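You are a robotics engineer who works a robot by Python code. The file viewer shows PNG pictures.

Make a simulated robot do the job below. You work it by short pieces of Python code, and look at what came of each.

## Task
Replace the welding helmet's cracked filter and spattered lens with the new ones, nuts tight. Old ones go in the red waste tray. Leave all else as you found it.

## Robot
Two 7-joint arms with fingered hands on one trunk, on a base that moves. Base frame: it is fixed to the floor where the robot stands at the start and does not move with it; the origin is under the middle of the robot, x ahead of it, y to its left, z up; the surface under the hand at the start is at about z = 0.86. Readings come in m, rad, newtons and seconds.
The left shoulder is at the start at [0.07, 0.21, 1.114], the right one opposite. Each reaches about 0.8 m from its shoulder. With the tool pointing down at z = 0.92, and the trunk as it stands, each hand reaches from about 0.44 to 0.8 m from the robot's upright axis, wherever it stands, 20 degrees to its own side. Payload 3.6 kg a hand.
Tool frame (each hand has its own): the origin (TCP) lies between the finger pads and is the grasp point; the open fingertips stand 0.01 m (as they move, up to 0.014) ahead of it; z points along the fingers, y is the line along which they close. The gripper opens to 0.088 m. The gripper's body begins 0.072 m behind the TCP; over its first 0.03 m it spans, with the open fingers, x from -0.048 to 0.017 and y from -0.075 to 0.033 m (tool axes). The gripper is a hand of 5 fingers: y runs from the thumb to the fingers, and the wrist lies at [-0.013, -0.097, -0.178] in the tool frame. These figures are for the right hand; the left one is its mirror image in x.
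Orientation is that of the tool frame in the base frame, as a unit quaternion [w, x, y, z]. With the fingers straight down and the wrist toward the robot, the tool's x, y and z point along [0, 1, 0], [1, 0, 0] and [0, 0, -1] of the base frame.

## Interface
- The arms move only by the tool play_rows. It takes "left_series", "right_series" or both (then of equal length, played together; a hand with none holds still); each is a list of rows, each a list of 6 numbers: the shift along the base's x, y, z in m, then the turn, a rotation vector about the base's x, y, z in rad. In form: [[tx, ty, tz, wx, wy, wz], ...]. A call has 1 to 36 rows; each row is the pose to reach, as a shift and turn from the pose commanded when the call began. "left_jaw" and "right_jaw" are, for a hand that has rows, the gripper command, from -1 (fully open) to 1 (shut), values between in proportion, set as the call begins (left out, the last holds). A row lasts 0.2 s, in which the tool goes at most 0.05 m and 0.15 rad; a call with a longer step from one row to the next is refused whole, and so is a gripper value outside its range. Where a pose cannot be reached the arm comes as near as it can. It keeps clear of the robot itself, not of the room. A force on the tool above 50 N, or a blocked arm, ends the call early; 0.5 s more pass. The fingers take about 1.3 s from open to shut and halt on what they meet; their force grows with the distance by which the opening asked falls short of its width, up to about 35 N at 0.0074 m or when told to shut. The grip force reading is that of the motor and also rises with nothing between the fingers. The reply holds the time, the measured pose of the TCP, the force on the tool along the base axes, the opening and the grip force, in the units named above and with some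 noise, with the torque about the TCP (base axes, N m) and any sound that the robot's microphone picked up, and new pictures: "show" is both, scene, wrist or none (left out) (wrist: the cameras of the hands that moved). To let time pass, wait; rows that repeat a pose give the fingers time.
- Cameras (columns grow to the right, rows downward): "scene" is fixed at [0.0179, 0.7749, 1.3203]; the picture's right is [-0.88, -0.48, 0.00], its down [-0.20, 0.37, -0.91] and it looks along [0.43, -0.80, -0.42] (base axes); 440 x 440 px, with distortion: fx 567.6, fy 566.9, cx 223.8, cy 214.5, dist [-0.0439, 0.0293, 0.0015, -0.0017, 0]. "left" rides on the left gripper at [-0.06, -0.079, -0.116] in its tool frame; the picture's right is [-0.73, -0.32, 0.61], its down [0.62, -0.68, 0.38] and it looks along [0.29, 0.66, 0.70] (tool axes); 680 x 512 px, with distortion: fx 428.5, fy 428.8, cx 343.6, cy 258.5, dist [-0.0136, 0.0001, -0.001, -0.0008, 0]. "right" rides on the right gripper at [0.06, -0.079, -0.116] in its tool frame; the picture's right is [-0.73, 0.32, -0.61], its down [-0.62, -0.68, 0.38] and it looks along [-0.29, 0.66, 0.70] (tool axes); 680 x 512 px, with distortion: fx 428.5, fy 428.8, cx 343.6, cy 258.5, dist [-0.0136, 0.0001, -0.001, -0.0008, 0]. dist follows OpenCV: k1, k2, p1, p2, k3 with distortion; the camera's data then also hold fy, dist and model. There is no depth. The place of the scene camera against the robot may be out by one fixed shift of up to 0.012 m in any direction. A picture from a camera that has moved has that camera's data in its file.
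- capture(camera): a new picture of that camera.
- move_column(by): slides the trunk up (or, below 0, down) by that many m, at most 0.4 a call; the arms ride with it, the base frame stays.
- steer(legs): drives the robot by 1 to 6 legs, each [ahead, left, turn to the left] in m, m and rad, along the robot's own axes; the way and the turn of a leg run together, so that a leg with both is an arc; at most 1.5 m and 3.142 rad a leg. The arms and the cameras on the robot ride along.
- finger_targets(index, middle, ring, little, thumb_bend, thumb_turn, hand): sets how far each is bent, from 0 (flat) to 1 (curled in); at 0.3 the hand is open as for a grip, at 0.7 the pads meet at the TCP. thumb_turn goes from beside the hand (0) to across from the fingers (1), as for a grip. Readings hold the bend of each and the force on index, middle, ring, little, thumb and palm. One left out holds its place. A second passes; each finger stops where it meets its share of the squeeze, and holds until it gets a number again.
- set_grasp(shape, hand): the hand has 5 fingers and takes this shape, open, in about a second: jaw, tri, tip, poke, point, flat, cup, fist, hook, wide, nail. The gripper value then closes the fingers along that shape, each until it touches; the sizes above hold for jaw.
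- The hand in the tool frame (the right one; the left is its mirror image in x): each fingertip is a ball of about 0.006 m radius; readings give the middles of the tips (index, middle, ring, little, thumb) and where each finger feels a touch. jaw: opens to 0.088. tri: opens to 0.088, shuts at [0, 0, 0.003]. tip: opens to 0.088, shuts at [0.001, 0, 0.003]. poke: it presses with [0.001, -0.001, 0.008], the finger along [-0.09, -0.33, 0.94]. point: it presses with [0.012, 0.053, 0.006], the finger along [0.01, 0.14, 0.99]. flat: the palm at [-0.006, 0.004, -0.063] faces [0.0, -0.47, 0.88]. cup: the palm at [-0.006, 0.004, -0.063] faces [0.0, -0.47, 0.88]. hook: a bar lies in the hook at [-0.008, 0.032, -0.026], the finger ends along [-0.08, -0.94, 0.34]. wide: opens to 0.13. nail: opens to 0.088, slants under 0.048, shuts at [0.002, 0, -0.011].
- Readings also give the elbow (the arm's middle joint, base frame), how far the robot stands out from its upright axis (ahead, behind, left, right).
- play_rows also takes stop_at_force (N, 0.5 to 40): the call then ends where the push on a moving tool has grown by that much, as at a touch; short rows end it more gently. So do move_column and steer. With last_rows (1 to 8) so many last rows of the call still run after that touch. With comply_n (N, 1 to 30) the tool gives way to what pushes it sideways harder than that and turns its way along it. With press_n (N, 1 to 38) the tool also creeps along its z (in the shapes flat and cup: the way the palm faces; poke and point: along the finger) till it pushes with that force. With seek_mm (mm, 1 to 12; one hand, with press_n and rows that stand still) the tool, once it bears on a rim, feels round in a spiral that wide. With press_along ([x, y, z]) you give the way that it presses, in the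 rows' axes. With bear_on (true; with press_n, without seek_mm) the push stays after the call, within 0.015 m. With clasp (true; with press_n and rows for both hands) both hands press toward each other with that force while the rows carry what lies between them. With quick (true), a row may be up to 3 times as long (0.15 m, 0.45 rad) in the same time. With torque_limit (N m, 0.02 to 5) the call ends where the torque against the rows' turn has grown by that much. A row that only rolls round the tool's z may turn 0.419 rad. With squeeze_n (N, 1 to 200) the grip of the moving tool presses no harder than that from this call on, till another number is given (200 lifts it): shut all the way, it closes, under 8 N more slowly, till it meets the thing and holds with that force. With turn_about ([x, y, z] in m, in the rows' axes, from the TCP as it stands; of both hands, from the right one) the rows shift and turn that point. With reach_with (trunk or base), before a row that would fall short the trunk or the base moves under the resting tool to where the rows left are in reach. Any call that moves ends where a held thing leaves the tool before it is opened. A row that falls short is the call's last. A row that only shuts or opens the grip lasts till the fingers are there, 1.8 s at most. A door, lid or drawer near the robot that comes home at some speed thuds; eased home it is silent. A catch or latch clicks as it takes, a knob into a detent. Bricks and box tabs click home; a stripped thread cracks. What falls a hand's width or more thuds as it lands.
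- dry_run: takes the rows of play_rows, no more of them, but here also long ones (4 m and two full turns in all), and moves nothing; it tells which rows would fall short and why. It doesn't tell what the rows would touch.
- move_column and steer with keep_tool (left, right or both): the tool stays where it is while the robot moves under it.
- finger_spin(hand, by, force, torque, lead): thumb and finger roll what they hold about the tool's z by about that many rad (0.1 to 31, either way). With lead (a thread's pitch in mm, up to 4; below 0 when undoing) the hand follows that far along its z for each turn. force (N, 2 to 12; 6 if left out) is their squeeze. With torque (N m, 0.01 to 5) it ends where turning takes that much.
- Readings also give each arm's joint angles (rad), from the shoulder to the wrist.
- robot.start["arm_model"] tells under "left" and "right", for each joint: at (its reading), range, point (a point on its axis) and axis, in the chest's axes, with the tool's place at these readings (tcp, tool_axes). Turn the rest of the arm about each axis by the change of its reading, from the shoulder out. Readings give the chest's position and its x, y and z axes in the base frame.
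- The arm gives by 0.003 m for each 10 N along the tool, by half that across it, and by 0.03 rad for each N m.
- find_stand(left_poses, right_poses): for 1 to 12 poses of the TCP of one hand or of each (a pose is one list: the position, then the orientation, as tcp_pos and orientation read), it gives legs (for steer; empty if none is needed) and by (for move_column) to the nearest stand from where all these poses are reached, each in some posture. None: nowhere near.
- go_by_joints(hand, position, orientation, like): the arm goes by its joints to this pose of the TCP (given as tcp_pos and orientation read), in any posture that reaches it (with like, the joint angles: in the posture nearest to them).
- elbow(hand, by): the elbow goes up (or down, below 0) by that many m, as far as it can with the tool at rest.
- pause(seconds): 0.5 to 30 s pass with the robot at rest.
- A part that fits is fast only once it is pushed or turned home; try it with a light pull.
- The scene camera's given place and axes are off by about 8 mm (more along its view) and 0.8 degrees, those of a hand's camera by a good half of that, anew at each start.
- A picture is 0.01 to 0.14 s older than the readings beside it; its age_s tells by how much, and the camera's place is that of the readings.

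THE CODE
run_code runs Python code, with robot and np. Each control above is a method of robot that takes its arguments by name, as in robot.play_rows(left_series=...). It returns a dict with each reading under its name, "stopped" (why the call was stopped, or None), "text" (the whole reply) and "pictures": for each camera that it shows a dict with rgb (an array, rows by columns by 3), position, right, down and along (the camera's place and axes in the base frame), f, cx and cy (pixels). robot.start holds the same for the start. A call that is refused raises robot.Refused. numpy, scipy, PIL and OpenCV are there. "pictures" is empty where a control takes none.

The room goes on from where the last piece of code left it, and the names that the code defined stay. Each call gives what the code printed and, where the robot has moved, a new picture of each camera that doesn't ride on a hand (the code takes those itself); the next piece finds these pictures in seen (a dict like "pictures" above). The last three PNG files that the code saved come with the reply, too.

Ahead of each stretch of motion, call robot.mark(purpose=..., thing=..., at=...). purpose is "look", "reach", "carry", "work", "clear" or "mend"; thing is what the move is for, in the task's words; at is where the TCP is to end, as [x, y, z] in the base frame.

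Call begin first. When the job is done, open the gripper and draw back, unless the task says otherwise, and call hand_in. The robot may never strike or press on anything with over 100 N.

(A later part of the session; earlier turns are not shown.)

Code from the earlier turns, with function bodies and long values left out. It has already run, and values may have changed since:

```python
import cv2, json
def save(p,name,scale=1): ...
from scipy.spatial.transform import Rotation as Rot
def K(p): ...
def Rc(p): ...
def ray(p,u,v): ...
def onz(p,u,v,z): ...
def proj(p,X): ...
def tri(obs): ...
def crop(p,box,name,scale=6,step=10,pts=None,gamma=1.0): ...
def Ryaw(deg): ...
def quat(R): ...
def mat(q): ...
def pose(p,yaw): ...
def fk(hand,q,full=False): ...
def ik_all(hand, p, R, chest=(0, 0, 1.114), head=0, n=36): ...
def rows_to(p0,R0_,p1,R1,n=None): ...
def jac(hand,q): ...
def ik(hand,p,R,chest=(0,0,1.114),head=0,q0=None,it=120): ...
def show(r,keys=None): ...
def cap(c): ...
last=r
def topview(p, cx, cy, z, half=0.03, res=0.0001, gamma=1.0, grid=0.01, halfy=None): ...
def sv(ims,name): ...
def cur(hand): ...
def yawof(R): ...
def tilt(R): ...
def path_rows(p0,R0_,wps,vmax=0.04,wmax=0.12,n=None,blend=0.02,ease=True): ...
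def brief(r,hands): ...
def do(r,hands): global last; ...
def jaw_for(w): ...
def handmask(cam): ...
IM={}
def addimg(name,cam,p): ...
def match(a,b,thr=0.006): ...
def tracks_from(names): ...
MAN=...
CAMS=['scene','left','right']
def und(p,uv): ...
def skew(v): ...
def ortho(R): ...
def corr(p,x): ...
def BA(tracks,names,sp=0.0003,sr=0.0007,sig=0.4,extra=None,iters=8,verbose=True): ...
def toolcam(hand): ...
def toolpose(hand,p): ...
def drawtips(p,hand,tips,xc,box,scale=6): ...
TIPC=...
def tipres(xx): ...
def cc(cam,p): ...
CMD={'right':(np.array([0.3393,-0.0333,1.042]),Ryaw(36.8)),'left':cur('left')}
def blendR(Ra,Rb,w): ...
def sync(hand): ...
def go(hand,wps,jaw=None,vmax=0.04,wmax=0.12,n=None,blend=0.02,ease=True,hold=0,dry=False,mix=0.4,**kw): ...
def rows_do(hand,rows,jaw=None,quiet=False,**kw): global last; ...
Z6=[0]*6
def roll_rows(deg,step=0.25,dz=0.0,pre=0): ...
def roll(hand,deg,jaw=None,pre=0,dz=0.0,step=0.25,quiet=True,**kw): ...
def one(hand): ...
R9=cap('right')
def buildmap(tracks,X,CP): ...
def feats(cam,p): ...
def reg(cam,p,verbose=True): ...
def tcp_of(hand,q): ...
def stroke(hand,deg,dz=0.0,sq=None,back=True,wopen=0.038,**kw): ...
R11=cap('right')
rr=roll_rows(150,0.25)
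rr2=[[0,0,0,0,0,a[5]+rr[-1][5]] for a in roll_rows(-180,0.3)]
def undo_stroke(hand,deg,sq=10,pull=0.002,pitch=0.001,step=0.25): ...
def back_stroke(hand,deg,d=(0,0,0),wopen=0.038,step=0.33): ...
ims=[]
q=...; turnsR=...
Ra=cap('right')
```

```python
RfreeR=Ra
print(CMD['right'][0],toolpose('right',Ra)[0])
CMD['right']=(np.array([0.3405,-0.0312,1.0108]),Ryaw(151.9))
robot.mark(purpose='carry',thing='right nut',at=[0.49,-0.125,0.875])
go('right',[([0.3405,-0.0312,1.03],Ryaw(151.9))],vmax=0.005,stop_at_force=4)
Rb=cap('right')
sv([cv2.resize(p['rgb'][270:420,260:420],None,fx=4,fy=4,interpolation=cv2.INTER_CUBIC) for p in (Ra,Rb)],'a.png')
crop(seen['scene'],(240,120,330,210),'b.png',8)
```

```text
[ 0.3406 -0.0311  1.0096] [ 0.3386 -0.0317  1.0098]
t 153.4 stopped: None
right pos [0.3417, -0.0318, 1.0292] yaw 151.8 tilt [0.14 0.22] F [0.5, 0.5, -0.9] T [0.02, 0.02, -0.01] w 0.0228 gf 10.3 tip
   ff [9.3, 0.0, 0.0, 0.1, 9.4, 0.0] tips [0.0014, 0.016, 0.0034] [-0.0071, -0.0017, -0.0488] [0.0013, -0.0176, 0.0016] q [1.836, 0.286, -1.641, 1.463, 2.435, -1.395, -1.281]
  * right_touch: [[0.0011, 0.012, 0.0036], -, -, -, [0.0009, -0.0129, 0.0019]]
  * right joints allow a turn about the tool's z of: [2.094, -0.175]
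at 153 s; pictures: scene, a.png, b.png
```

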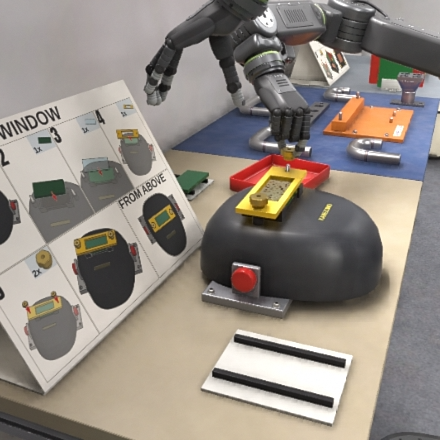

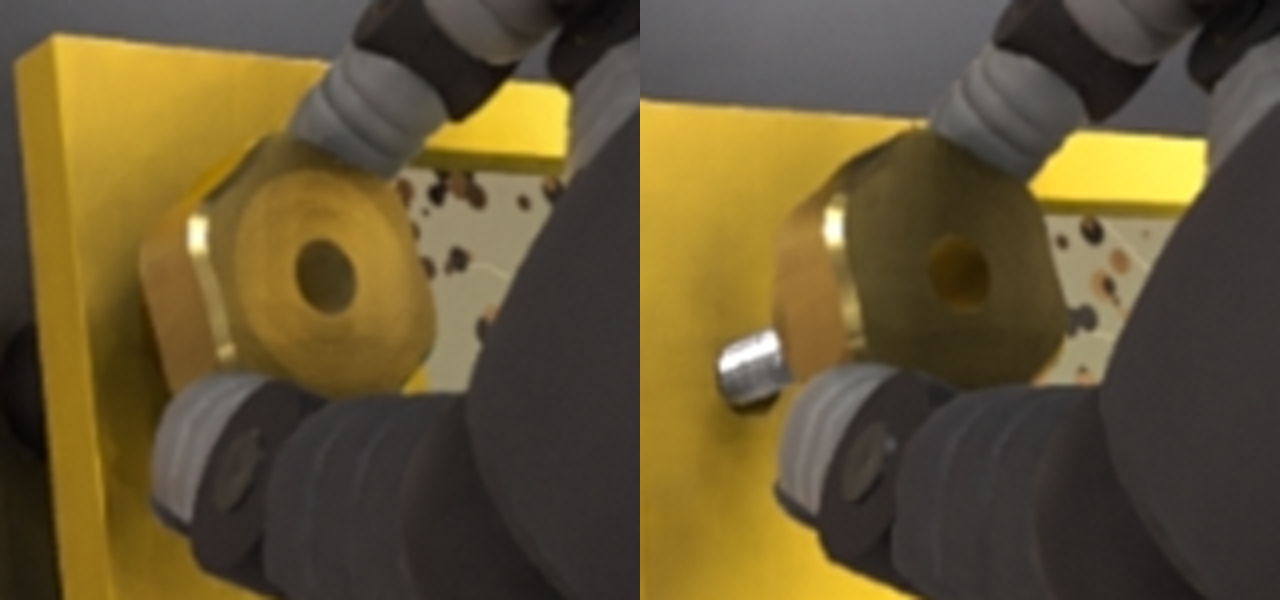

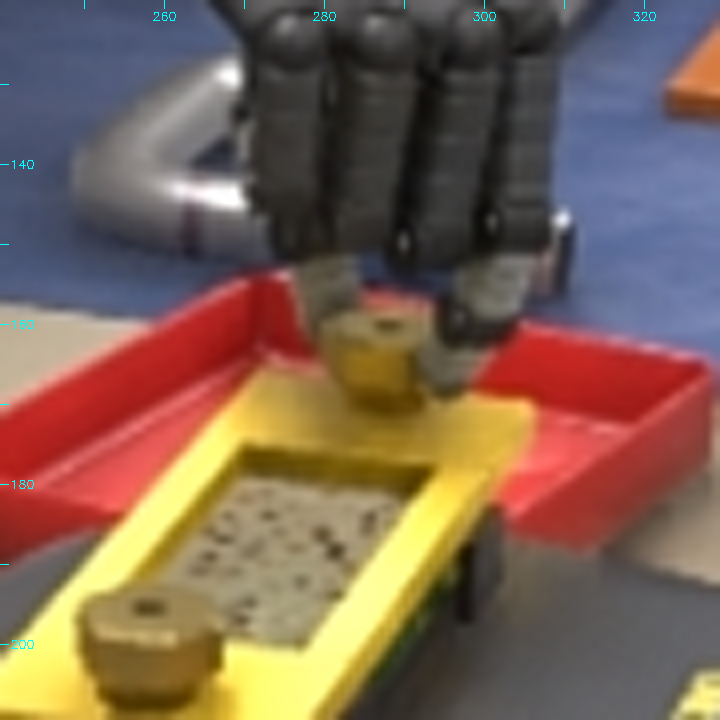

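```python
wp=[([0.41,-0.09,1.035],Ryaw(100)),([0.49,-0.125,0.97],Ryaw(45)),([0.49,-0.125,0.892],Ryaw(32))]
go('right',wp,dry=True,wmax=0.14)
go('right',wp,wmax=0.14,vmax=0.03)
Rc1=cap('right');save(Rc1,'a.png',1.5)
go('right',[([0.49,-0.125,0.868],Ryaw(32))],vmax=0.002,ease=False,stop_at_force=2)
Rc2=cap('right');save(Rc2,'b.png',1.5)
```

```text
17 every row is in reach
right fingertips at the last pose, as now bent (base frame): [[0.503, -0.115, 0.888], [0.492, -0.132, 0.94], [0.499, -0.144, 0.946], [0.502, -0.154, 0.95], [0.475, -0.133, 0.889]]
t 157.5 stopped: None
right pos [0.4902, -0.1243, 0.8903] yaw 32.1 tilt [-0.15  0.21] F [0.0, 0.1, -1.2] T [0.02, 0.01, 0.02] w 0.0224 gf 9.7 tip
   ff [9.1, 0.0, 0.1, 0.0, 9.3, 0.0] tips [0.0014, 0.016, 0.0034] [-0.0071, -0.0017, -0.0488] [0.0013, -0.0176, 0.0016] q [1.955, 0.559, -2.203, 1.887, 1.058, -0.761, 1.309]
  * right_touch: [[0.0016, 0.013, 0.0032], -, -, -, [0.0003, -0.0126, 0.0019]]
  * right joints allow a turn about the tool's z of: [1.745, -0.349]
t 160.2 stopped: stopped in row 11 (right hand): the force on the tool changed by as much as was asked; the commanded pose now lies on the row's line, as far along as the tool got
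right pos [0.4883, -0.1248, 0.8754] yaw 32.1 tilt [-0.15  0.21] F [-1.0, 0.1, -0.8] T [0.05, -0.01, 0.01] w 0.0224 gf 9.6 tip
   ff [9.4, 0.0, 0.0, 0.0, 9.3, 0.1] tips [0.0014, 0.016, 0.0034] [-0.0071, -0.0017, -0.0488] [-0.0005, -0.0168, 0.0018] q [1.874, 0.576, -2.157, 1.883, 0.991, -0.791, 1.316]
  * right_touch: [[0.001, 0.0138, 0.0033], -, -, -, [-0.0001, -0.0135, 0.0018]]
  * right joints allow a turn about the tool's z of: [1.92, -0.349]
  * stopped in row 11 (right hand): the force on the tool changed by as much as was asked; the commanded pose now lies on the row's line, as far along as the tool got
at 160 s; pictures: scene, a.png, b.png
```

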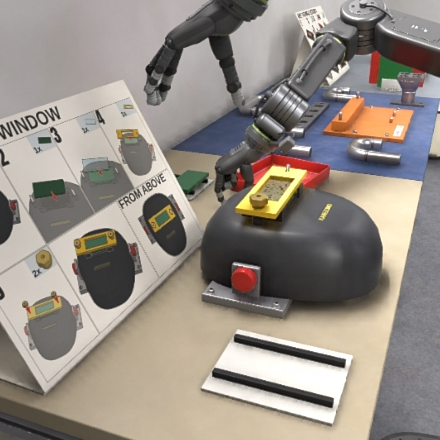

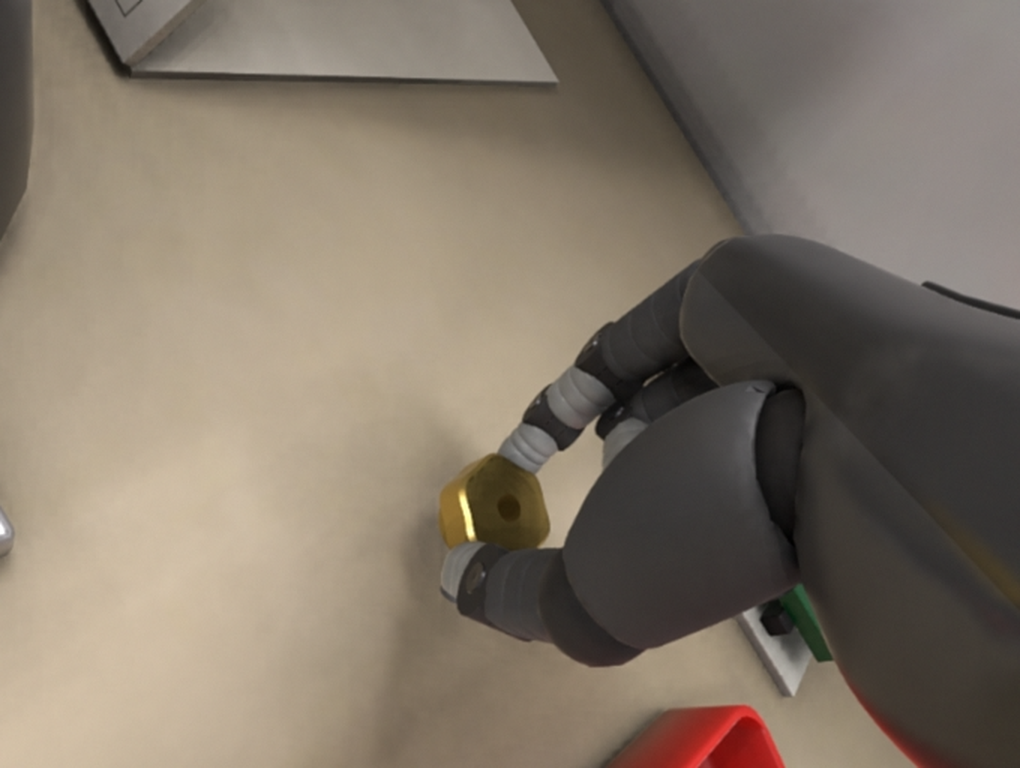

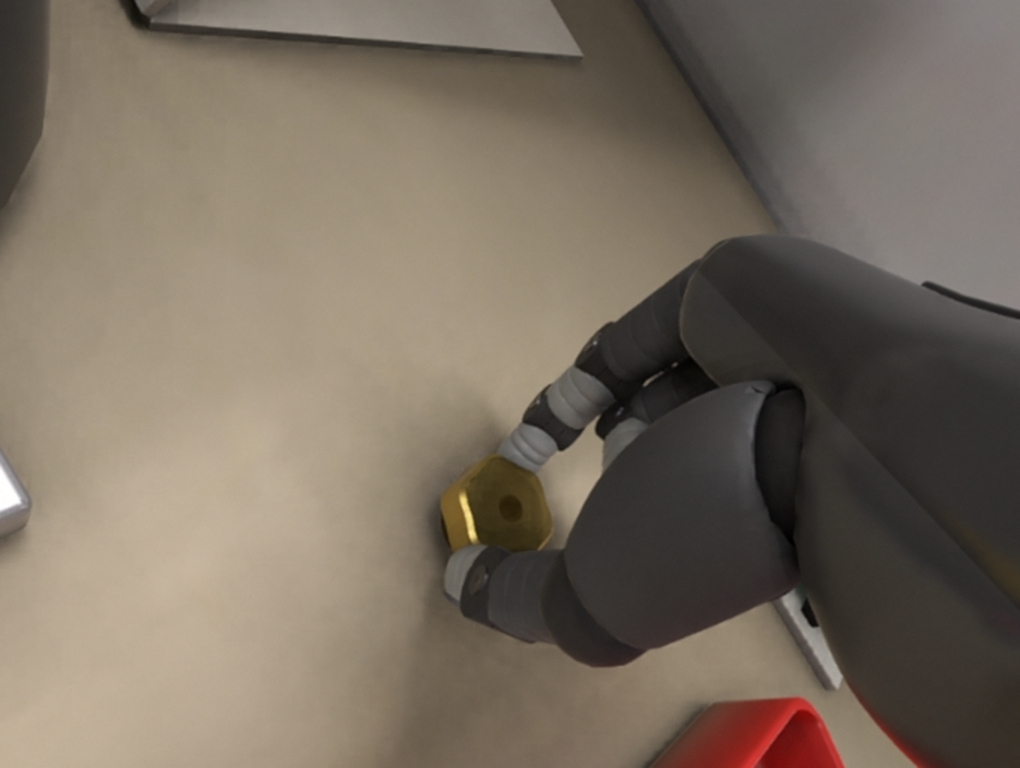

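```python
parkR=(toolpose('right',Rc2)[0].copy(),last['right_tcp_pos']);print(parkR)
CMD['right']=(np.array([0.4893,-0.125,0.8754]),Ryaw(32))
robot.mark(purpose='clear',thing='right nut',at=[0.46,-0.14,1.03])
rows_do('right',[Z6],jaw=jaw_for(0.044),quiet=True);one('right')
Rc3=cap('right')
go('right',[([0.4893,-0.125,0.92],Ryaw(32)),([0.46,-0.14,1.03],Ryaw(25))],vmax=0.035)
Rc4=cap('right');save(Rc4,'b.png',1.5)
sv([cv2.resize(p['rgb'][270:420,260:420],None,fx=4,fy=4,interpolation=cv2.INTER_CUBIC) for p in (Rc2,Rc3)],'a.png')
CH=(-0.0578,-0.177,1.115)
for y in [60,45,30,0,-30,-60,-90,-120,-135,-150]:
    print(y,ik('left',[0.3234,0.116,1.007],Ryaw(y),CH,14))
for y in [-30,0,30,60,90,120,150]:
    print('R',y,ik('right',[0.3234,0.116,1.007],Ryaw(y),CH,14)[:2])
```

```text
(array([ 0.4886, -0.125 ,  0.8751]), [0.4883, -0.1248, 0.8754])
t 161.7 [0.4884, -0.1249, 0.8754] yaw 32.1 [-0.1  0.2] F [1.2, 0.8, 0.0] Tz -0.01 w 0.0428 gf 0.0  
t 163.6 stopped: None
right pos [0.4607, -0.1401, 1.0286] yaw 25.2 tilt [0. 0.] F [-0.5, 0.4, -0.5] T [-0.03, 0.01, 0.0] w 0.0435 gf 0.0 tip
   ff [0.1, 0.0, 0.0, 0.1, 0.0, 0.1] tips [-0.0008, 0.0282, 0.0031] [-0.0069, -0.0029, -0.0403] [-0.0004, -0.0274, 0.0029] q [2.211, 0.649, -2.033, 2.002, 1.393, -1.038, 1.227]
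  * right joints allow a turn about the tool's z of: [1.571, -1.92]
60 (np.float64(-0.007799694404744706), 2, array([-0.6202,  2.5734,  0.7542,  2.2341,  1.5441, -1.3543,  2.2041]), array([0.0895, 0.2287, 1.3226]))
45 (np.float64(0.0927806357986789), 2, array([-0.5939,  2.4728,  0.7372,  2.3012,  1.4208, -1.2535,  1.9955]), array([0.0691, 0.251 , 1.3132]))
30 (np.float64(0.17187473436536038), 4, array([-0.5723,  2.3607,  0.7142,  2.3414,  1.3328, -1.137 ,  1.7462]), array([0.0473, 0.274 , 1.2983]))
0 (np.float64(0.18769692753334288), 4, array([-0.5389,  2.1614,  0.6567,  2.3256,  1.3755, -0.8645,  1.0881]), array([0.0092, 0.3083, 1.2631]))
-30 (np.float64(0.3195761055039896), 4, array([-0.5585,  2.0815,  0.6304,  2.1937,  1.8359, -0.6933,  0.155 ]), array([-0.0017,  0.3203,  1.243 ]))
-60 (np.float64(0.4476001787818473), 1, array([-0.7043,  2.1082,  0.7283,  1.9952,  2.3551, -0.8427, -0.7499]), array([0.0208, 0.3201, 1.234 ]))
-90 (np.float64(0.261795413663491), 6, array([-0.8597,  2.2236,  0.8345,  1.7844,  2.5939, -1.1519, -1.3501]), array([0.0631, 0.307 , 1.2338]))
-120 (np.float64(-0.02392562057335912), 6, array([-0.9019,  2.4173,  0.7951,  1.6096,  2.7087, -1.4376, -1.8535]), array([0.1091, 0.2743, 1.2508]))
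-135 (np.float64(-0.13462254357668413), 6, array([-0.8904,  2.53  ,  0.7319,  1.5498,  2.7369, -1.5483, -2.1055]), array([0.1292, 0.2509, 1.264 ]))
-150 (np.float64(-0.21899394560130458), 6, array([-0.8731,  2.6372,  0.6709,  1.5147,  2.7333, -1.6327, -2.3522]), array([0.1452, 0.2263, 1.2765]))
R -30 (np.float64(-0.21487343225883365), 2)
R 0 (np.float64(-0.005129535955563647), 2)
R 30 (np.float64(0.196777511981698), 2)
R 60 (np.float64(0.3580281251641705), 2)
R 90 (np.float64(0.4204183831752587), 2)
R 120 (np.float64(0.3518649689246852), 2)
R 150 (np.float64(0.007968464965271371), 6)
at 164 s; pictures: scene, b.png, a.png
```

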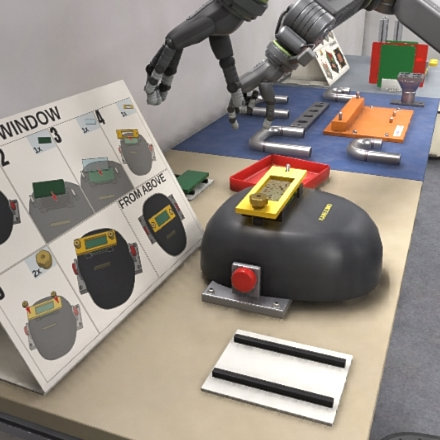

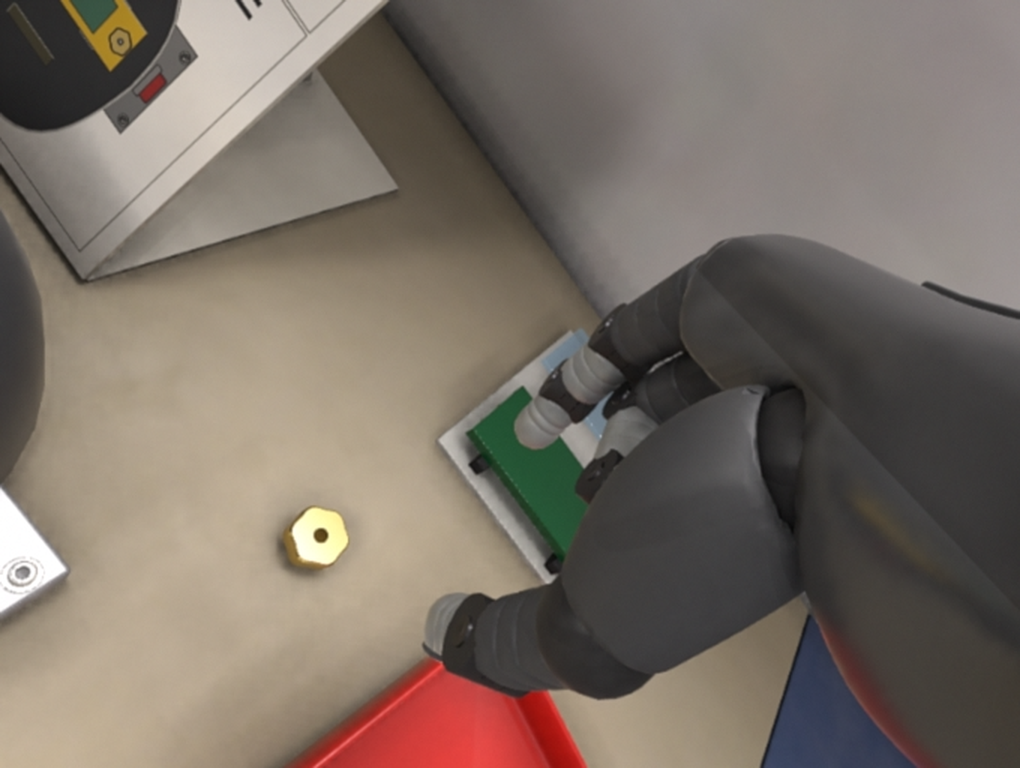

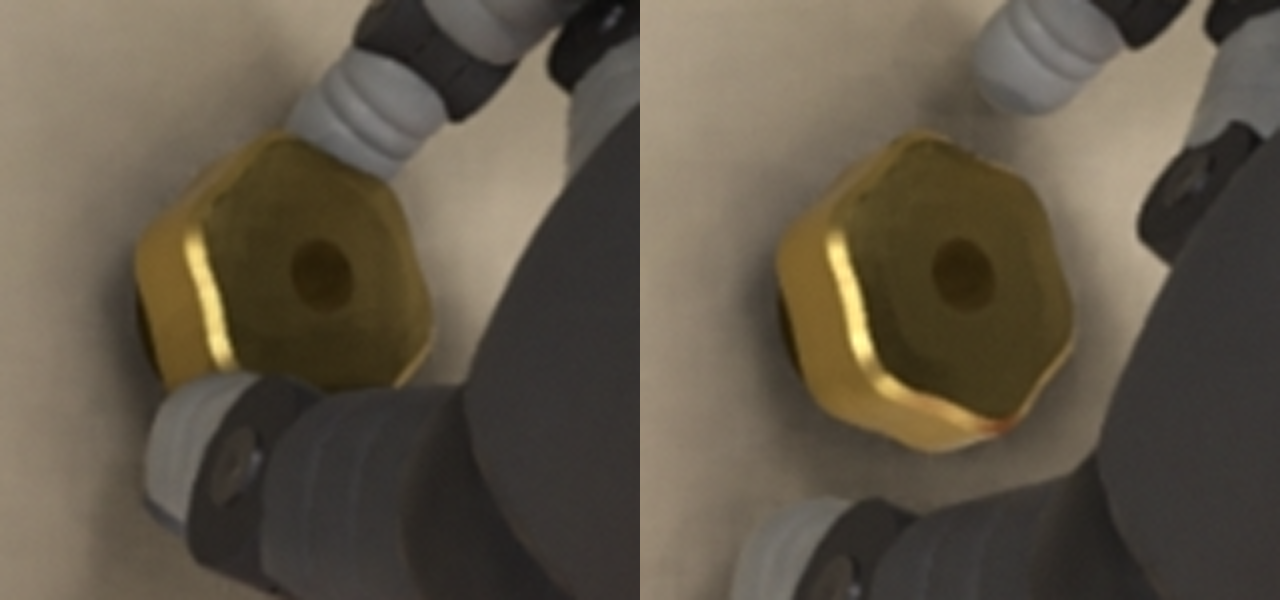

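```python
CMD['left']=(np.array([0.3756,0.1894,1.1512]),Ryaw(14))
go('left',[([0.335,0.13,1.075],Ryaw(-45)),([0.3234,0.116,1.035],Ryaw(-87)),([0.3234,0.116,1.005],Ryaw(-87)),([0.3234,0.116,1.005],Ryaw(33))],dry=True,wmax=0.14)
robot.mark(purpose='reach',thing='left nut',at=[0.3234,0.116,1.005])
do(robot.set_grasp(shape='tip',hand='left'),['left'])
go('left',[([0.335,0.13,1.075],Ryaw(-45))],jaw=jaw_for(0.042),wmax=0.14)
L2=cap('left');save(L2,'a.png',1.5)
go('left',[([0.3234,0.116,1.033],Ryaw(-87))],wmax=0.14)
L3=cap('left');save(L3,'b.png',1.5)
sv([topview(reg('left',p),0.3234,0.116,1.0073,half=0.025,res=0.0001,gamma=0.7,grid=0.005) for p in (L2,L3)],'c.png')
```

```text
30 every row is in reach
left fingertips at the last pose, as now bent (base frame): [[0.365, 0.137, 1.004], [0.359, 0.149, 1.003], [0.351, 0.161, 1.006], [0.342, 0.171, 1.022], [0.28, 0.087, 1.005]]
t 164.5 stopped: None
left pos [0.3743, 0.189, 1.1511] yaw 14.0 tilt [-0.16 -0.02] F [0.2, 0.6, -0.5] T [0.0, 0.04, -0.01] w 0.0861 gf 0.1 tip
   ff [0.1, 0.0, 0.0, 0.0, 0.0, 0.0] tips [0.0003, 0.0481, 0.0018] [0.0066, -0.0031, -0.0364] [0.0009, -0.0497, 0.0006] q [-0.328, 2.33, 0.642, 1.855, 1.871, -1.037, 0.771]
t 167.6 stopped: None
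left pos [0.3334, 0.1299, 1.0756] yaw -45.0 tilt [-0.04  0.11] F [0.8, -0.4, -0.1] T [0.03, 0.0, -0.01] w 0.0412 gf 0.1 tip
   ff [0.1, 0.1, 0.1, 0.1, 0.0, 0.0] tips [-0.001, 0.027, 0.0021] [0.0068, -0.0025, -0.0389] [-0.0004, -0.0276, 0.0016] q [-0.62, 2.068, 0.866, 1.97, 2.213, -0.96, -0.349]
  * left joints allow a turn about the tool's z of: [0.873, -1.745]
t 169.6 stopped: None
left pos [0.3232, 0.1157, 1.0332] yaw -87.1 tilt [ 0.   -0.11] F [-0.3, 0.0, 0.8] T [0.03, 0.01, 0.03] w 0.0412 gf 0.1 tip
   ff [0.0, 0.0, 0.1, 0.0, 0.0, 0.0] tips [-0.001, 0.027, 0.0021] [0.0068, -0.0025, -0.0389] [-0.0004, -0.0276, 0.0016] q [-0.895, 2.166, 0.991, 1.794, 2.52, -1.215, -1.197]
  * left joints allow a turn about the tool's z of: [0.524, -2.443]
reg n 17 med 0.64 corr [ 0.9 -0.3 -0.1  0.7  0.8  1.6]
reg: few 3
at 170 s; pictures: scene, a.png, b.png, c.png
```

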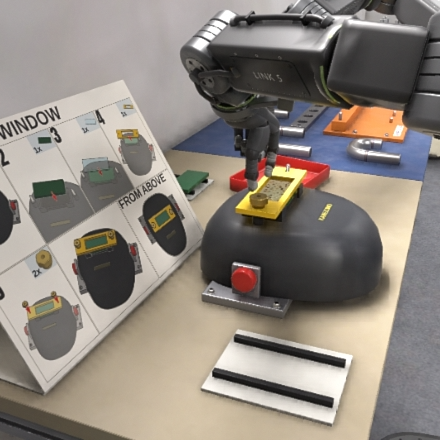

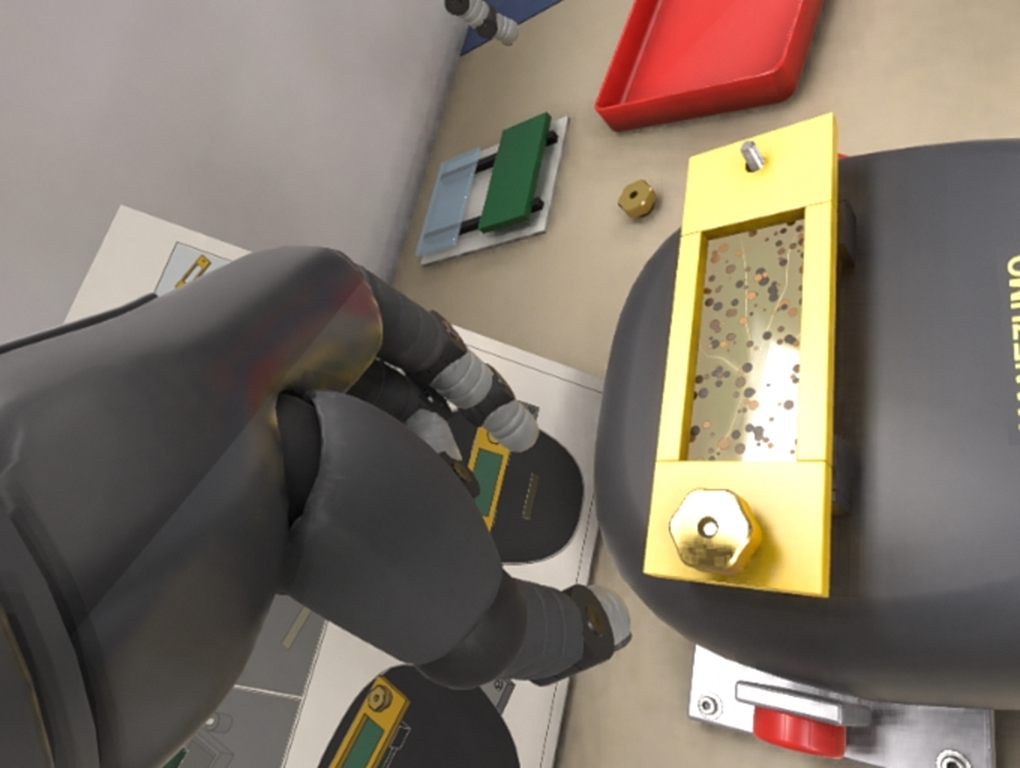

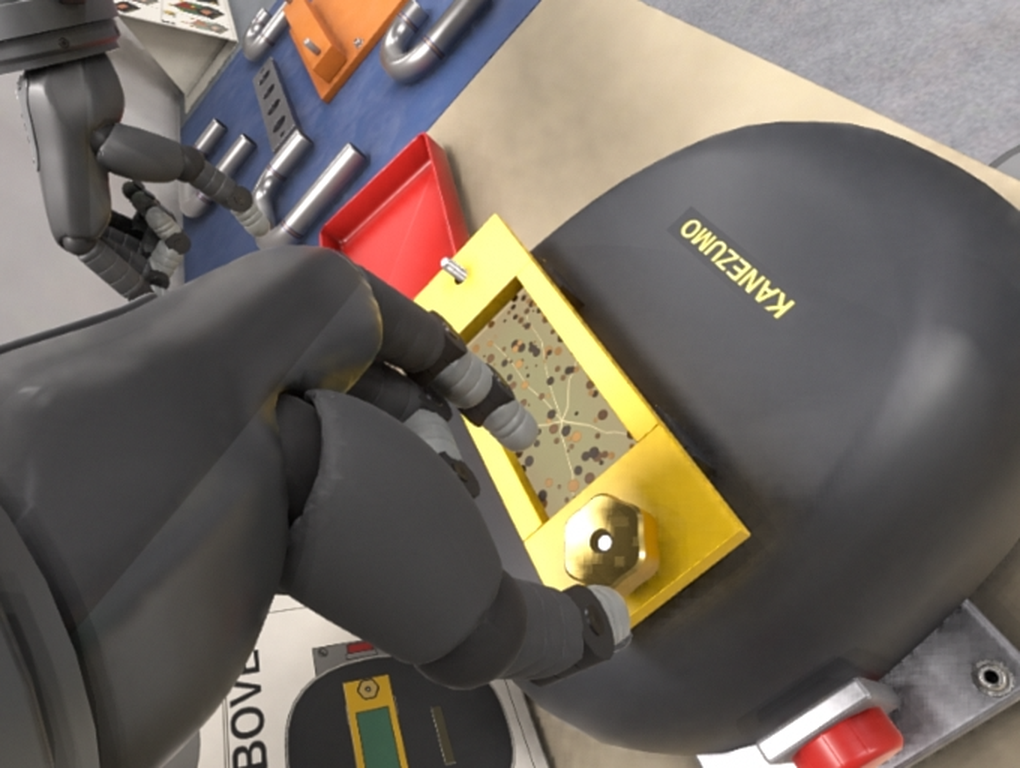

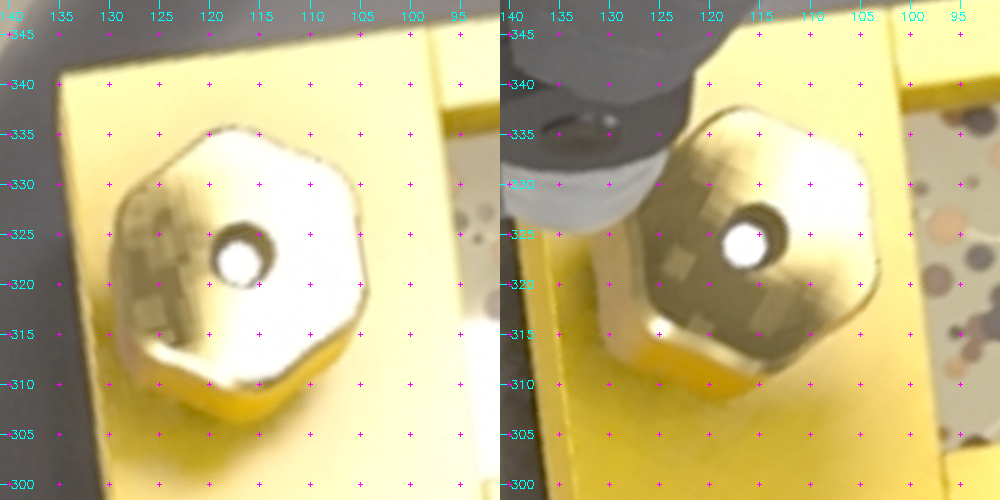

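```python
addimg('L2','left',L2);addimg('L3','left',L3);addimg('R11','right',R11);addimg('R9','right',R9);addimg('Rc4','right',Rc4)
crop(L2,(410,300,570,420),'a.png',6)
crop(L2,(440,60,580,160),'b.png',6)
crop(L3,(280,130,520,420),'c.png',4)
```

```text
at 170 s; pictures: a.png, b.png, c.png
```

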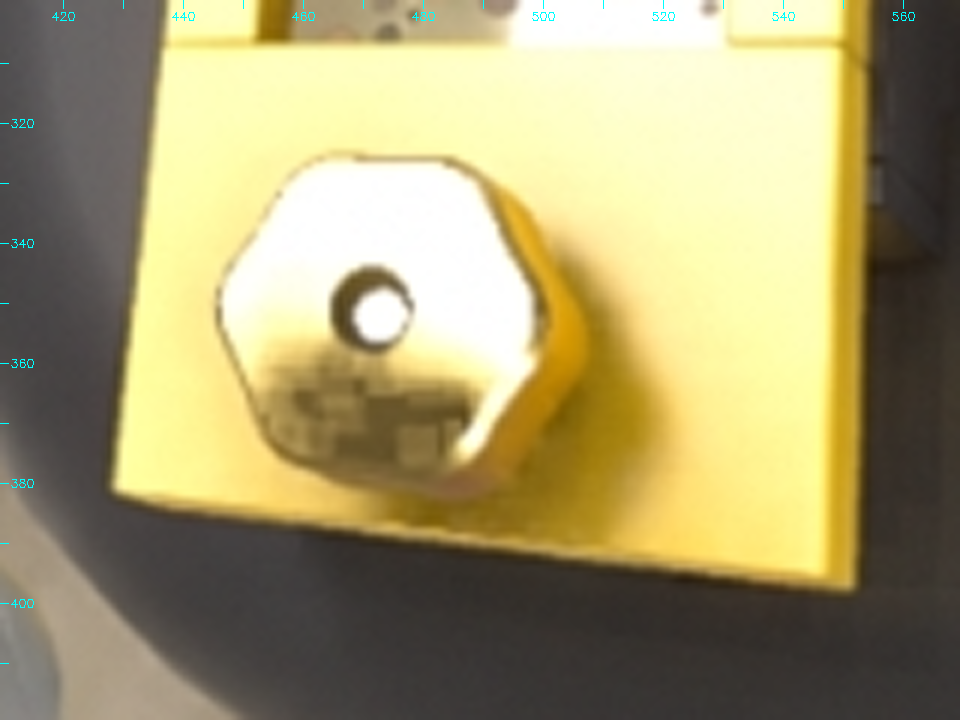

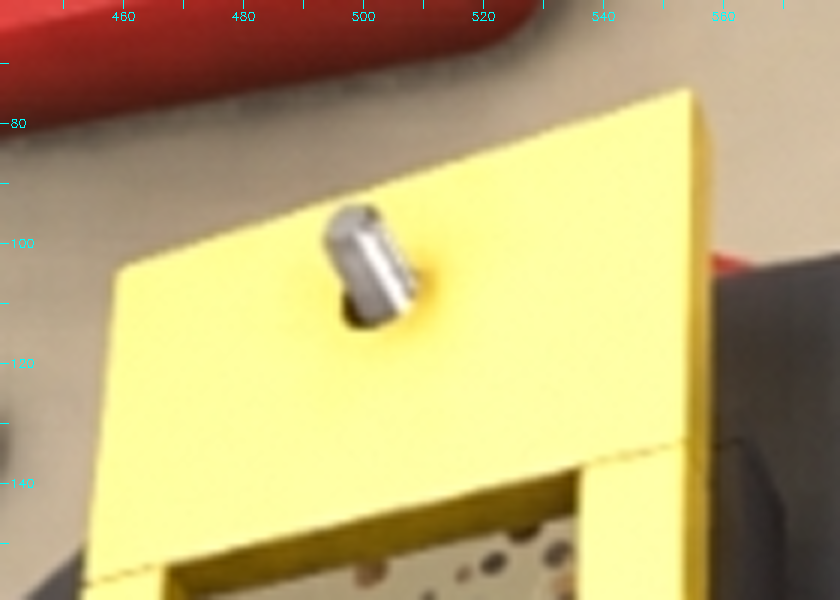

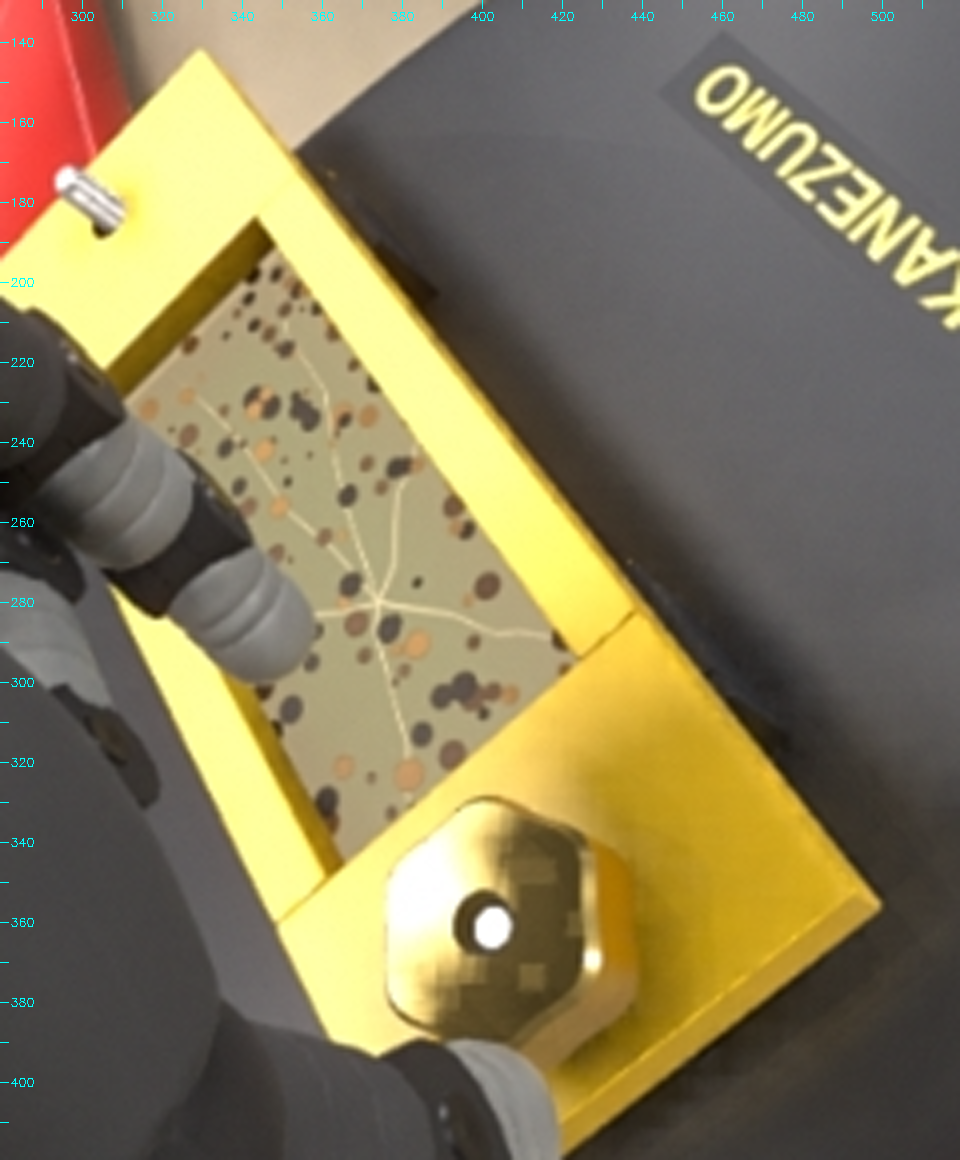

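```python
MAN['nutL'].update(L2=(471.4,350.8),L3=(400.2,360.2))
MAN['fNL2']={'L2':(547.3,395.3),'L3':(494.5,352.3)}
MAN['fNR2']={'L2':(554.7,74.2),'L3':(329.2,141.5)}
MAN['studR']={'L2':(498,97.5),'L3':(296.3,174)}
MAN['fFL']['L2']=(428,381.2)
TR=tracks_from(list(IM));print(len(TR))
def Xof(t): return tri([(cc(IM[n][0],IM[n][1]),*uv) for n,uv in t.items()])[0]
def onlens(Xp): return 0.975<Xp[2]<1.0 and Xp[0]<0.38
TR2=[]
for t in TR:
    if onlens(Xof(t)):
        for grp in (['R0','R1','R2','R3','R4','S','L1'],['R5'],['R9'],['R11'],['L2','L3']):
            u={n:uv for n,uv in t.items() if n in grp}
            if len(u)>1: TR2.append(u)
    else: TR2.append(t)
TIPC.append(('left',last['left_fingertips'][0],np.array([344.3,286.3]),1.6))
x,X,CP=BA(list(MAN.values())+TR2,list(IM),extra=[tipres],sp=0.0005,sr=0.0015)
for i,k in enumerate(MAN): print(k,X[i],{n:(proj(CP[n],X[i])[0]-uv).round(1) for n,uv in MAN[k].items()})
print(tipres(x).round(1))
```

```text
S R0 8; S R1 7; S R2 34; S R3 44; S L0 18; S L1 39; S R4 13; S R5 8; S L2 8; R0 R1 132; R0 R2 142; R0 R3 100; R0 L0 17; R0 L1 139; R0 R4 120; R0 L2 6; R0 R11 31; R0 Rc4 30; R1 R2 140; R1 R3 98; R1 L0 6; R1 L1 110; R1 R4 106; R1 R11 31; R1 Rc4 33; R2 R3 411; R2 L0 62; R2 L1 212; R2 R4 294; R2 R5 23; R2 L2 50; R2 L3 12; R2 R11 92; R2 Rc4 37; R3 L0 45; R3 L1 173; R3 R4 342; R3 R5 14; R3 L2 20; R3 L3 8; R3 R11 82; R3 Rc4 14; L0 L1 192; L0 R4 34; L1 R4 172; L1 R11 45; L1 Rc4 29; R4 L2 18; R4 R11 100; R4 Rc4 26; R5 L2 15; R5 L3 49; R5 R9 49; L2 L3 28; L2 R11 13; L3 R9 20; R11 Rc4 42; 1050
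median err 0.16113298407312776
scene [-1.   9.9  6.7  6.8 -2.5  1.8] +- [2.2 2.1 1.5 2.7 2.9 2.4]
left [-4.8 -1.5 -2.7 -0.8 -5.6  0.3] +- [0.4 0.4 0.5 1.6 1.4 1.3]
right [ 0.8 -1.   1.4 -6.9 -0.7  6.2] +- [0.3 0.3 0.5 1.5 1.1 1.2]
S [-0.01  0.07  0.05  0.15 -0.06  0.04]
R0 [ 0.38 -0.16 -0.12 -0.45  0.49  0.59]
R1 [ 0.16 -0.27 -0.01 -0.61 -0.16  0.14]
R2 [-0.16 -0.15 -0.55  0.43 -0.54 -0.11]
R3 [ 0.42  0.44 -0.39 -1.44 -2.51 -2.14]
L0 [-0.48 -0.15 -0.8  -0.35 -0.31  0.57]
L1 [ 0.56  0.17  0.44 -0.56 -1.23  2.46]
R4 [ 0.55 -0.13  0.52 -1.97 -0.97 -1.85]
R5 [ 0.45  0.41  0.46 -1.2   0.08  1.59]
L2 [ 0.03 -0.65  0.09  2.11  0.07  0.28]
L3 [-0.02  0.37  0.21 -0.86  1.51 -3.26]
R11 [-1.06  0.84 -0.8   4.09  2.61  3.68]
R9 [-0.28 -0.29  0.53 -0.95  0.7  -0.5 ]
Rc4 [-0.02 -0.24  0.47  0.79  0.92 -0.89]
nutR [ 0.3409 -0.0313  1.0072] {'R3': array([-0. ,  0.2]), 'R2': array([-0. , -0.1]), 'S': array([0.1, 0.3]), 'R4': array([ 0.1, -0.2])}
nutL [0.324  0.1155 1.0073] {'R3': array([ 0.5, -0.3]), 'R2': array([ 0.3, -0.2]), 'S': array([0.1, 0.2]), 'R5': array([-0.1,  0.3]), 'L2': array([0.4, 0.3]), 'L3': array([ 0.2, -0.4])}
fFR [ 0.3718 -0.0418  0.9907] {'R3': array([-0.1,  0.4]), 'R2': array([0. , 0.2]), 'R0': array([-0.1, -0.4]), 'R1': array([0.2, 0.3]), 'S': array([0. , 0.3]), 'R5': array([-0.1, -0.3]), 'R4': array([ 0.2, -0.3])}
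fNR [ 0.3141 -0.0487  0.9907] {'R3': array([-0.5,  0.3]), 'R2': array([ 0.2, -0.7]), 'S': array([0.6, 0.3]), 'R5': array([-0.2, -0. ]), 'R4': array([ 2.6, -0.3])}
fFL [0.3513 0.1329 0.9912] {'R3': array([-0.1, -0.3]), 'R2': array([ 0.2, -0.2]), 'L1': array([ 0.4, -0.3]), 'S': array([-0.8,  0.4]), 'R5': array([-0.5,  0.2]), 'L2': array([-0. ,  0.1])}
fNL [0.2936 0.1252 0.9919] {'R3': array([-0.1, -0. ]), 'S': array([-0.4, -0.6]), 'R5': array([0. , 0.1])}
screwR [ 0.396  -0.0837  0.8799] {'R3': array([ 0. , -0.1]), 'R2': array([0. , 0.3]), 'R0': array([-0.1, -0.1]), 'R1': array([ 0.1, -0. ])}
brR [ 0.4074 -0.0889  0.8748] {'R1': array([-0.2, -0. ]), 'R0': array([0.4, 0.1]), 'R2': array([-0.1, -0.1])}
brL [0.3752 0.1872 0.8751] {'L1': array([0., 0.]), 'S': array([-0.1, -0. ])}
fNL2 [0.2937 0.1256 0.9899] {'L2': array([0.5, 0.2]), 'L3': array([-0.5,  0.2])}
fNR2 [ 0.3154 -0.0496  0.9947] {'L2': array([-0.2, -0.1]), 'L3': array([ 0.3, -0.1])}
studR [ 0.3409 -0.0313  1.0057] {'L2': array([-0.2, -0.1]), 'L3': array([ 0.3, -0.1])}
[-0.5 -0.7 -0.3 -0.7 -0.1 -0.7 -0.1  1.3  0.1 -1.1  0.4  0.4 -0.9  0.3 -0.4  0.5 -0.3  0.3 -0.2  0.2  0.2 -0.3]
at 170 s; pictures: none, as the robot has not moved
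```

```python
XC={c:x[6*i:6*i+6].copy() for i,c in enumerate(CAMS)}
nutR=np.array([0.3407,-0.0312,1.0073]);nutL=np.array([0.3239,0.1156,1.0073])
go('left',[([0.3239,0.1156,1.018],Ryaw(-83)),([0.3239,0.1156,1.0048],Ryaw(-83))],vmax=0.012,stop_at_force=6)
L4=cap('left');print(toolpose('left',L4)[0])
robot.mark(purpose='work',thing='left nut',at=[0.3239,0.1156,1.01])
r=rows_do('left',[Z6]+[[0,0,0,0,0,np.radians(a)] for a in (2,4,6,8,8,8)],jaw=1,squeeze_n=14,torque_limit=0.4)
CMD['left']=(CMD['left'][0],Ryaw(yawof(CMD['left'][1])+8))
L5=cap('left')
sv([topview(cc('left',p),0.3239,0.1156,1.0073,half=0.025,res=0.0001,gamma=0.7,grid=0.005) for p in (L4,L5)],'c.png')
```

```text
t 171.3 stopped: None
left pos [0.3235, 0.1148, 1.0041] yaw -83.2 tilt [ 0.12 -0.11] F [-0.1, 0.7, 0.0] T [0.02, 0.0, 0.0] w 0.0412 gf 0.1 tip
   ff [0.0, 0.0, 0.0, 0.0, 0.0, 0.0] tips [-0.001, 0.027, 0.0021] [0.0068, -0.0025, -0.0389] [-0.0004, -0.0276, 0.0016] q [-0.922, 2.138, 0.951, 1.85, 2.466, -1.108, -1.159]
  * left joints allow a turn about the tool's z of: [0.698, -2.443]
[0.3227 0.116  1.0049]
t 173.9 stopped: None
left pos [0.3217, 0.1134, 1.0047] yaw -75.1 tilt [-0.08 -0.24] F [-3.1, -0.1, 0.1] T [-0.01, 0.01, -0.01] w 0.0195 gf 13.9 tip
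   ff [12.6, 0.0, 0.0, 0.0, 12.8, 0.1] tips [-0.0002, 0.0146, 0.0031] [0.0074, -0.0018, -0.0492] [0.0004, -0.0162, 0.0023] q [-0.873, 2.107, 0.909, 1.908, 2.419, -1.021, -1.007]
  * left_mean force: [-2.77, 0.04, -0.36]
  * left_touch: [[0.0016, 0.012, 0.0035], -, -, -, [0.0001, -0.0142, 0.0017]]
  * right_mean force: [-0.44, -0.53, 0.47]
  * left joints allow a turn about the tool's z of: [0.873, -2.269]
at 174 s; pictures: scene, c.png
```

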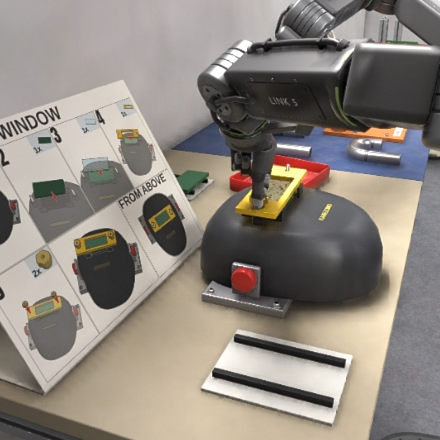

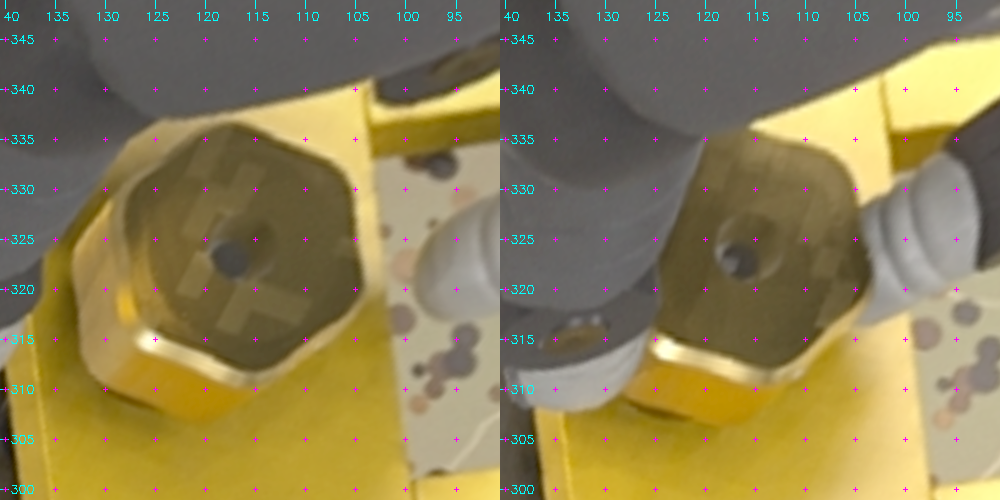

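```python
print(toolpose('left',L5)[0])
def about(rows,d):
    out=[];d=np.array(d,float)
    for r_ in rows:
        s=d-Rot.from_rotvec(r_[3:]).as_matrix()@d
        out.append(list(np.array(r_[:3])+s)+list(r_[3:]))
    return out
rows=about(roll_rows(112,0.22,0.0003,0),[0.0011,0.0002,0]);e=list(rows[-1]);rows+=[e]
r=rows_do('left',rows,squeeze_n=10,torque_limit=0.5)
turnsL=1/3
L6=cap('left');t6=toolpose('left',L6)[0];print(t6)
sv([topview(cc('left',p),0.3239,0.1156,1.0076,half=0.025,res=0.0001,gamma=0.7,grid=0.005) for p in (L6,)],'c.png')
save(L6,'b.png',1.3)
```

```text
[0.3218 0.1144 1.0048]
t 176.6 stopped: None
left pos [0.3254, 0.1144, 1.0063] yaw 37.0 tilt [ 0.46 -0.1 ] F [4.6, 0.9, -0.6] T [0.01, -0.03, -0.04] w 0.0209 gf 10.2 tip
   ff [11.6, 0.2, 0.0, 0.0, 7.5, 0.0] tips [0.0003, 0.0165, 0.0039] [0.0074, -0.0018, -0.0492] [-0.0011, -0.0161, 0.0015] q [-0.59, 2.416, 0.733, 2.342, 1.347, -1.201, 1.901]
  * left_touch: [[0.0006, 0.0131, 0.0028], -, -, -, [0.0001, -0.0121, 0.0019]]
  * left joints allow a turn about the tool's z of: [2.793, -0.349]
[0.326  0.115  1.0039]
at 177 s; pictures: scene, c.png, b.png
```

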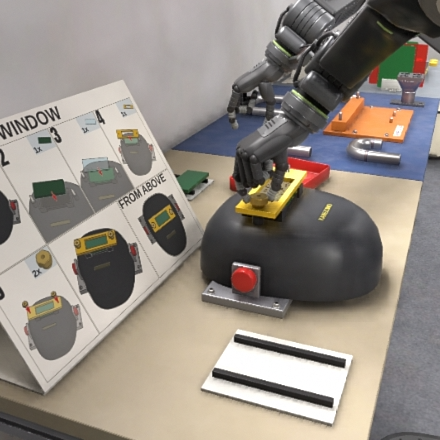

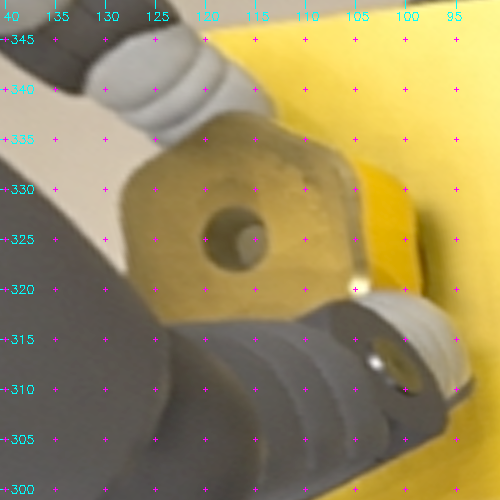

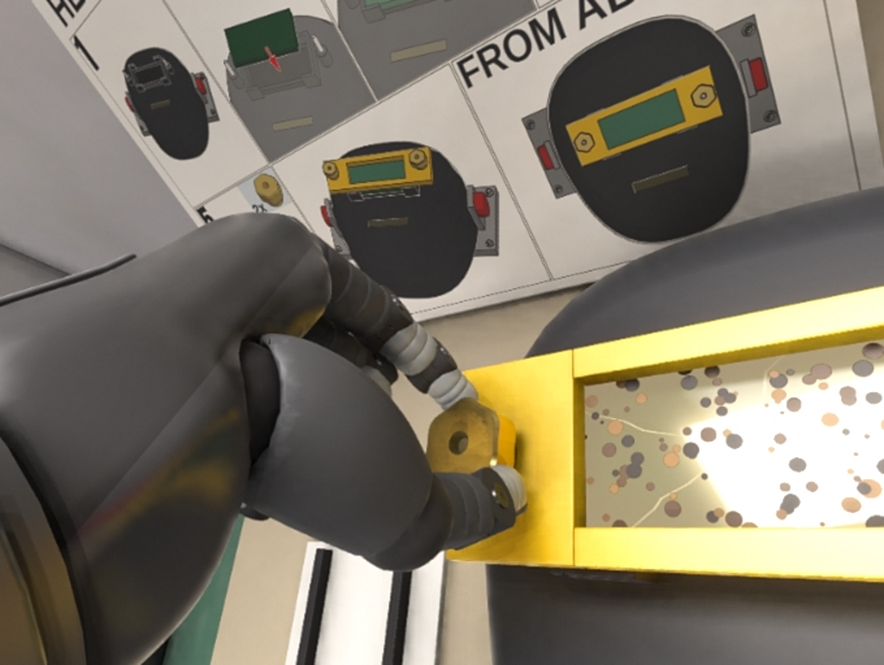

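```python
CMD['left']=(np.array([0.3249,0.1146,1.0051]),Ryaw(37))
r=back_stroke('left',-120,d=(-0.0008,0.0009,0))
p=cap('left');print('   ',toolpose('left',p)[0]);ims=[topview(cc('left',p),0.3239,0.1156,1.0073+0.001*turnsL,half=0.02,res=0.0001,gamma=0.6,grid=0.005)]
for i in range(2):
    r=roll('left',120,jaw=1,pre=1,dz=0.00033,squeeze_n=10,torque_limit=0.5);turnsL+=1/3
    if r['stopped']: break
    r=back_stroke('left',-120)
    if r['stopped']: break
    p=cap('left');print('   ',toolpose('left',p)[0]);ims.append(topview(cc('left',p),0.3239,0.1156,1.0073+0.001*turnsL,half=0.02,res=0.0001,gamma=0.6,grid=0.005))
sv(ims,'a.png');print(turnsL)
```

```text
t 179.9 [0.3238, 0.1149, 1.0056] yaw -83.0 [0. 0.] F [0.6, -0.7, -0.5] Tz 0.04 w 0.0394 gf 0.1  
    [0.323  0.1137 1.0057]
t 183.7 [0.3249, 0.1149, 1.0076] yaw 37.0 [-0.1 -0.1] F [3.2, 1.7, 0.7] Tz -0.03 w 0.0202 gf 9.7  
t 186.8 [0.322, 0.1132, 1.0064] yaw -83.1 [ 0.1 -0.1] F [-0.2, 0.8, 0.8] Tz 0.01 w 0.0384 gf 0.1  
    [0.3237 0.1131 1.0062]
t 190.6 [0.3256, 0.1141, 1.0065] yaw 36.8 [ 0.2 -0.2] F [5.5, 1.2, -0.4] Tz -0.04 w 0.0184 gf 9.9  
t 194.1 [0.3229, 0.1128, 1.008] yaw -83.1 [-0.1 -0. ] F [0.9, 0.6, -0.9] Tz -0.02 w 0.0377 gf 0.0  
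    [0.3229 0.1142 1.0076]
1.0
at 194 s; pictures: scene, a.png
```

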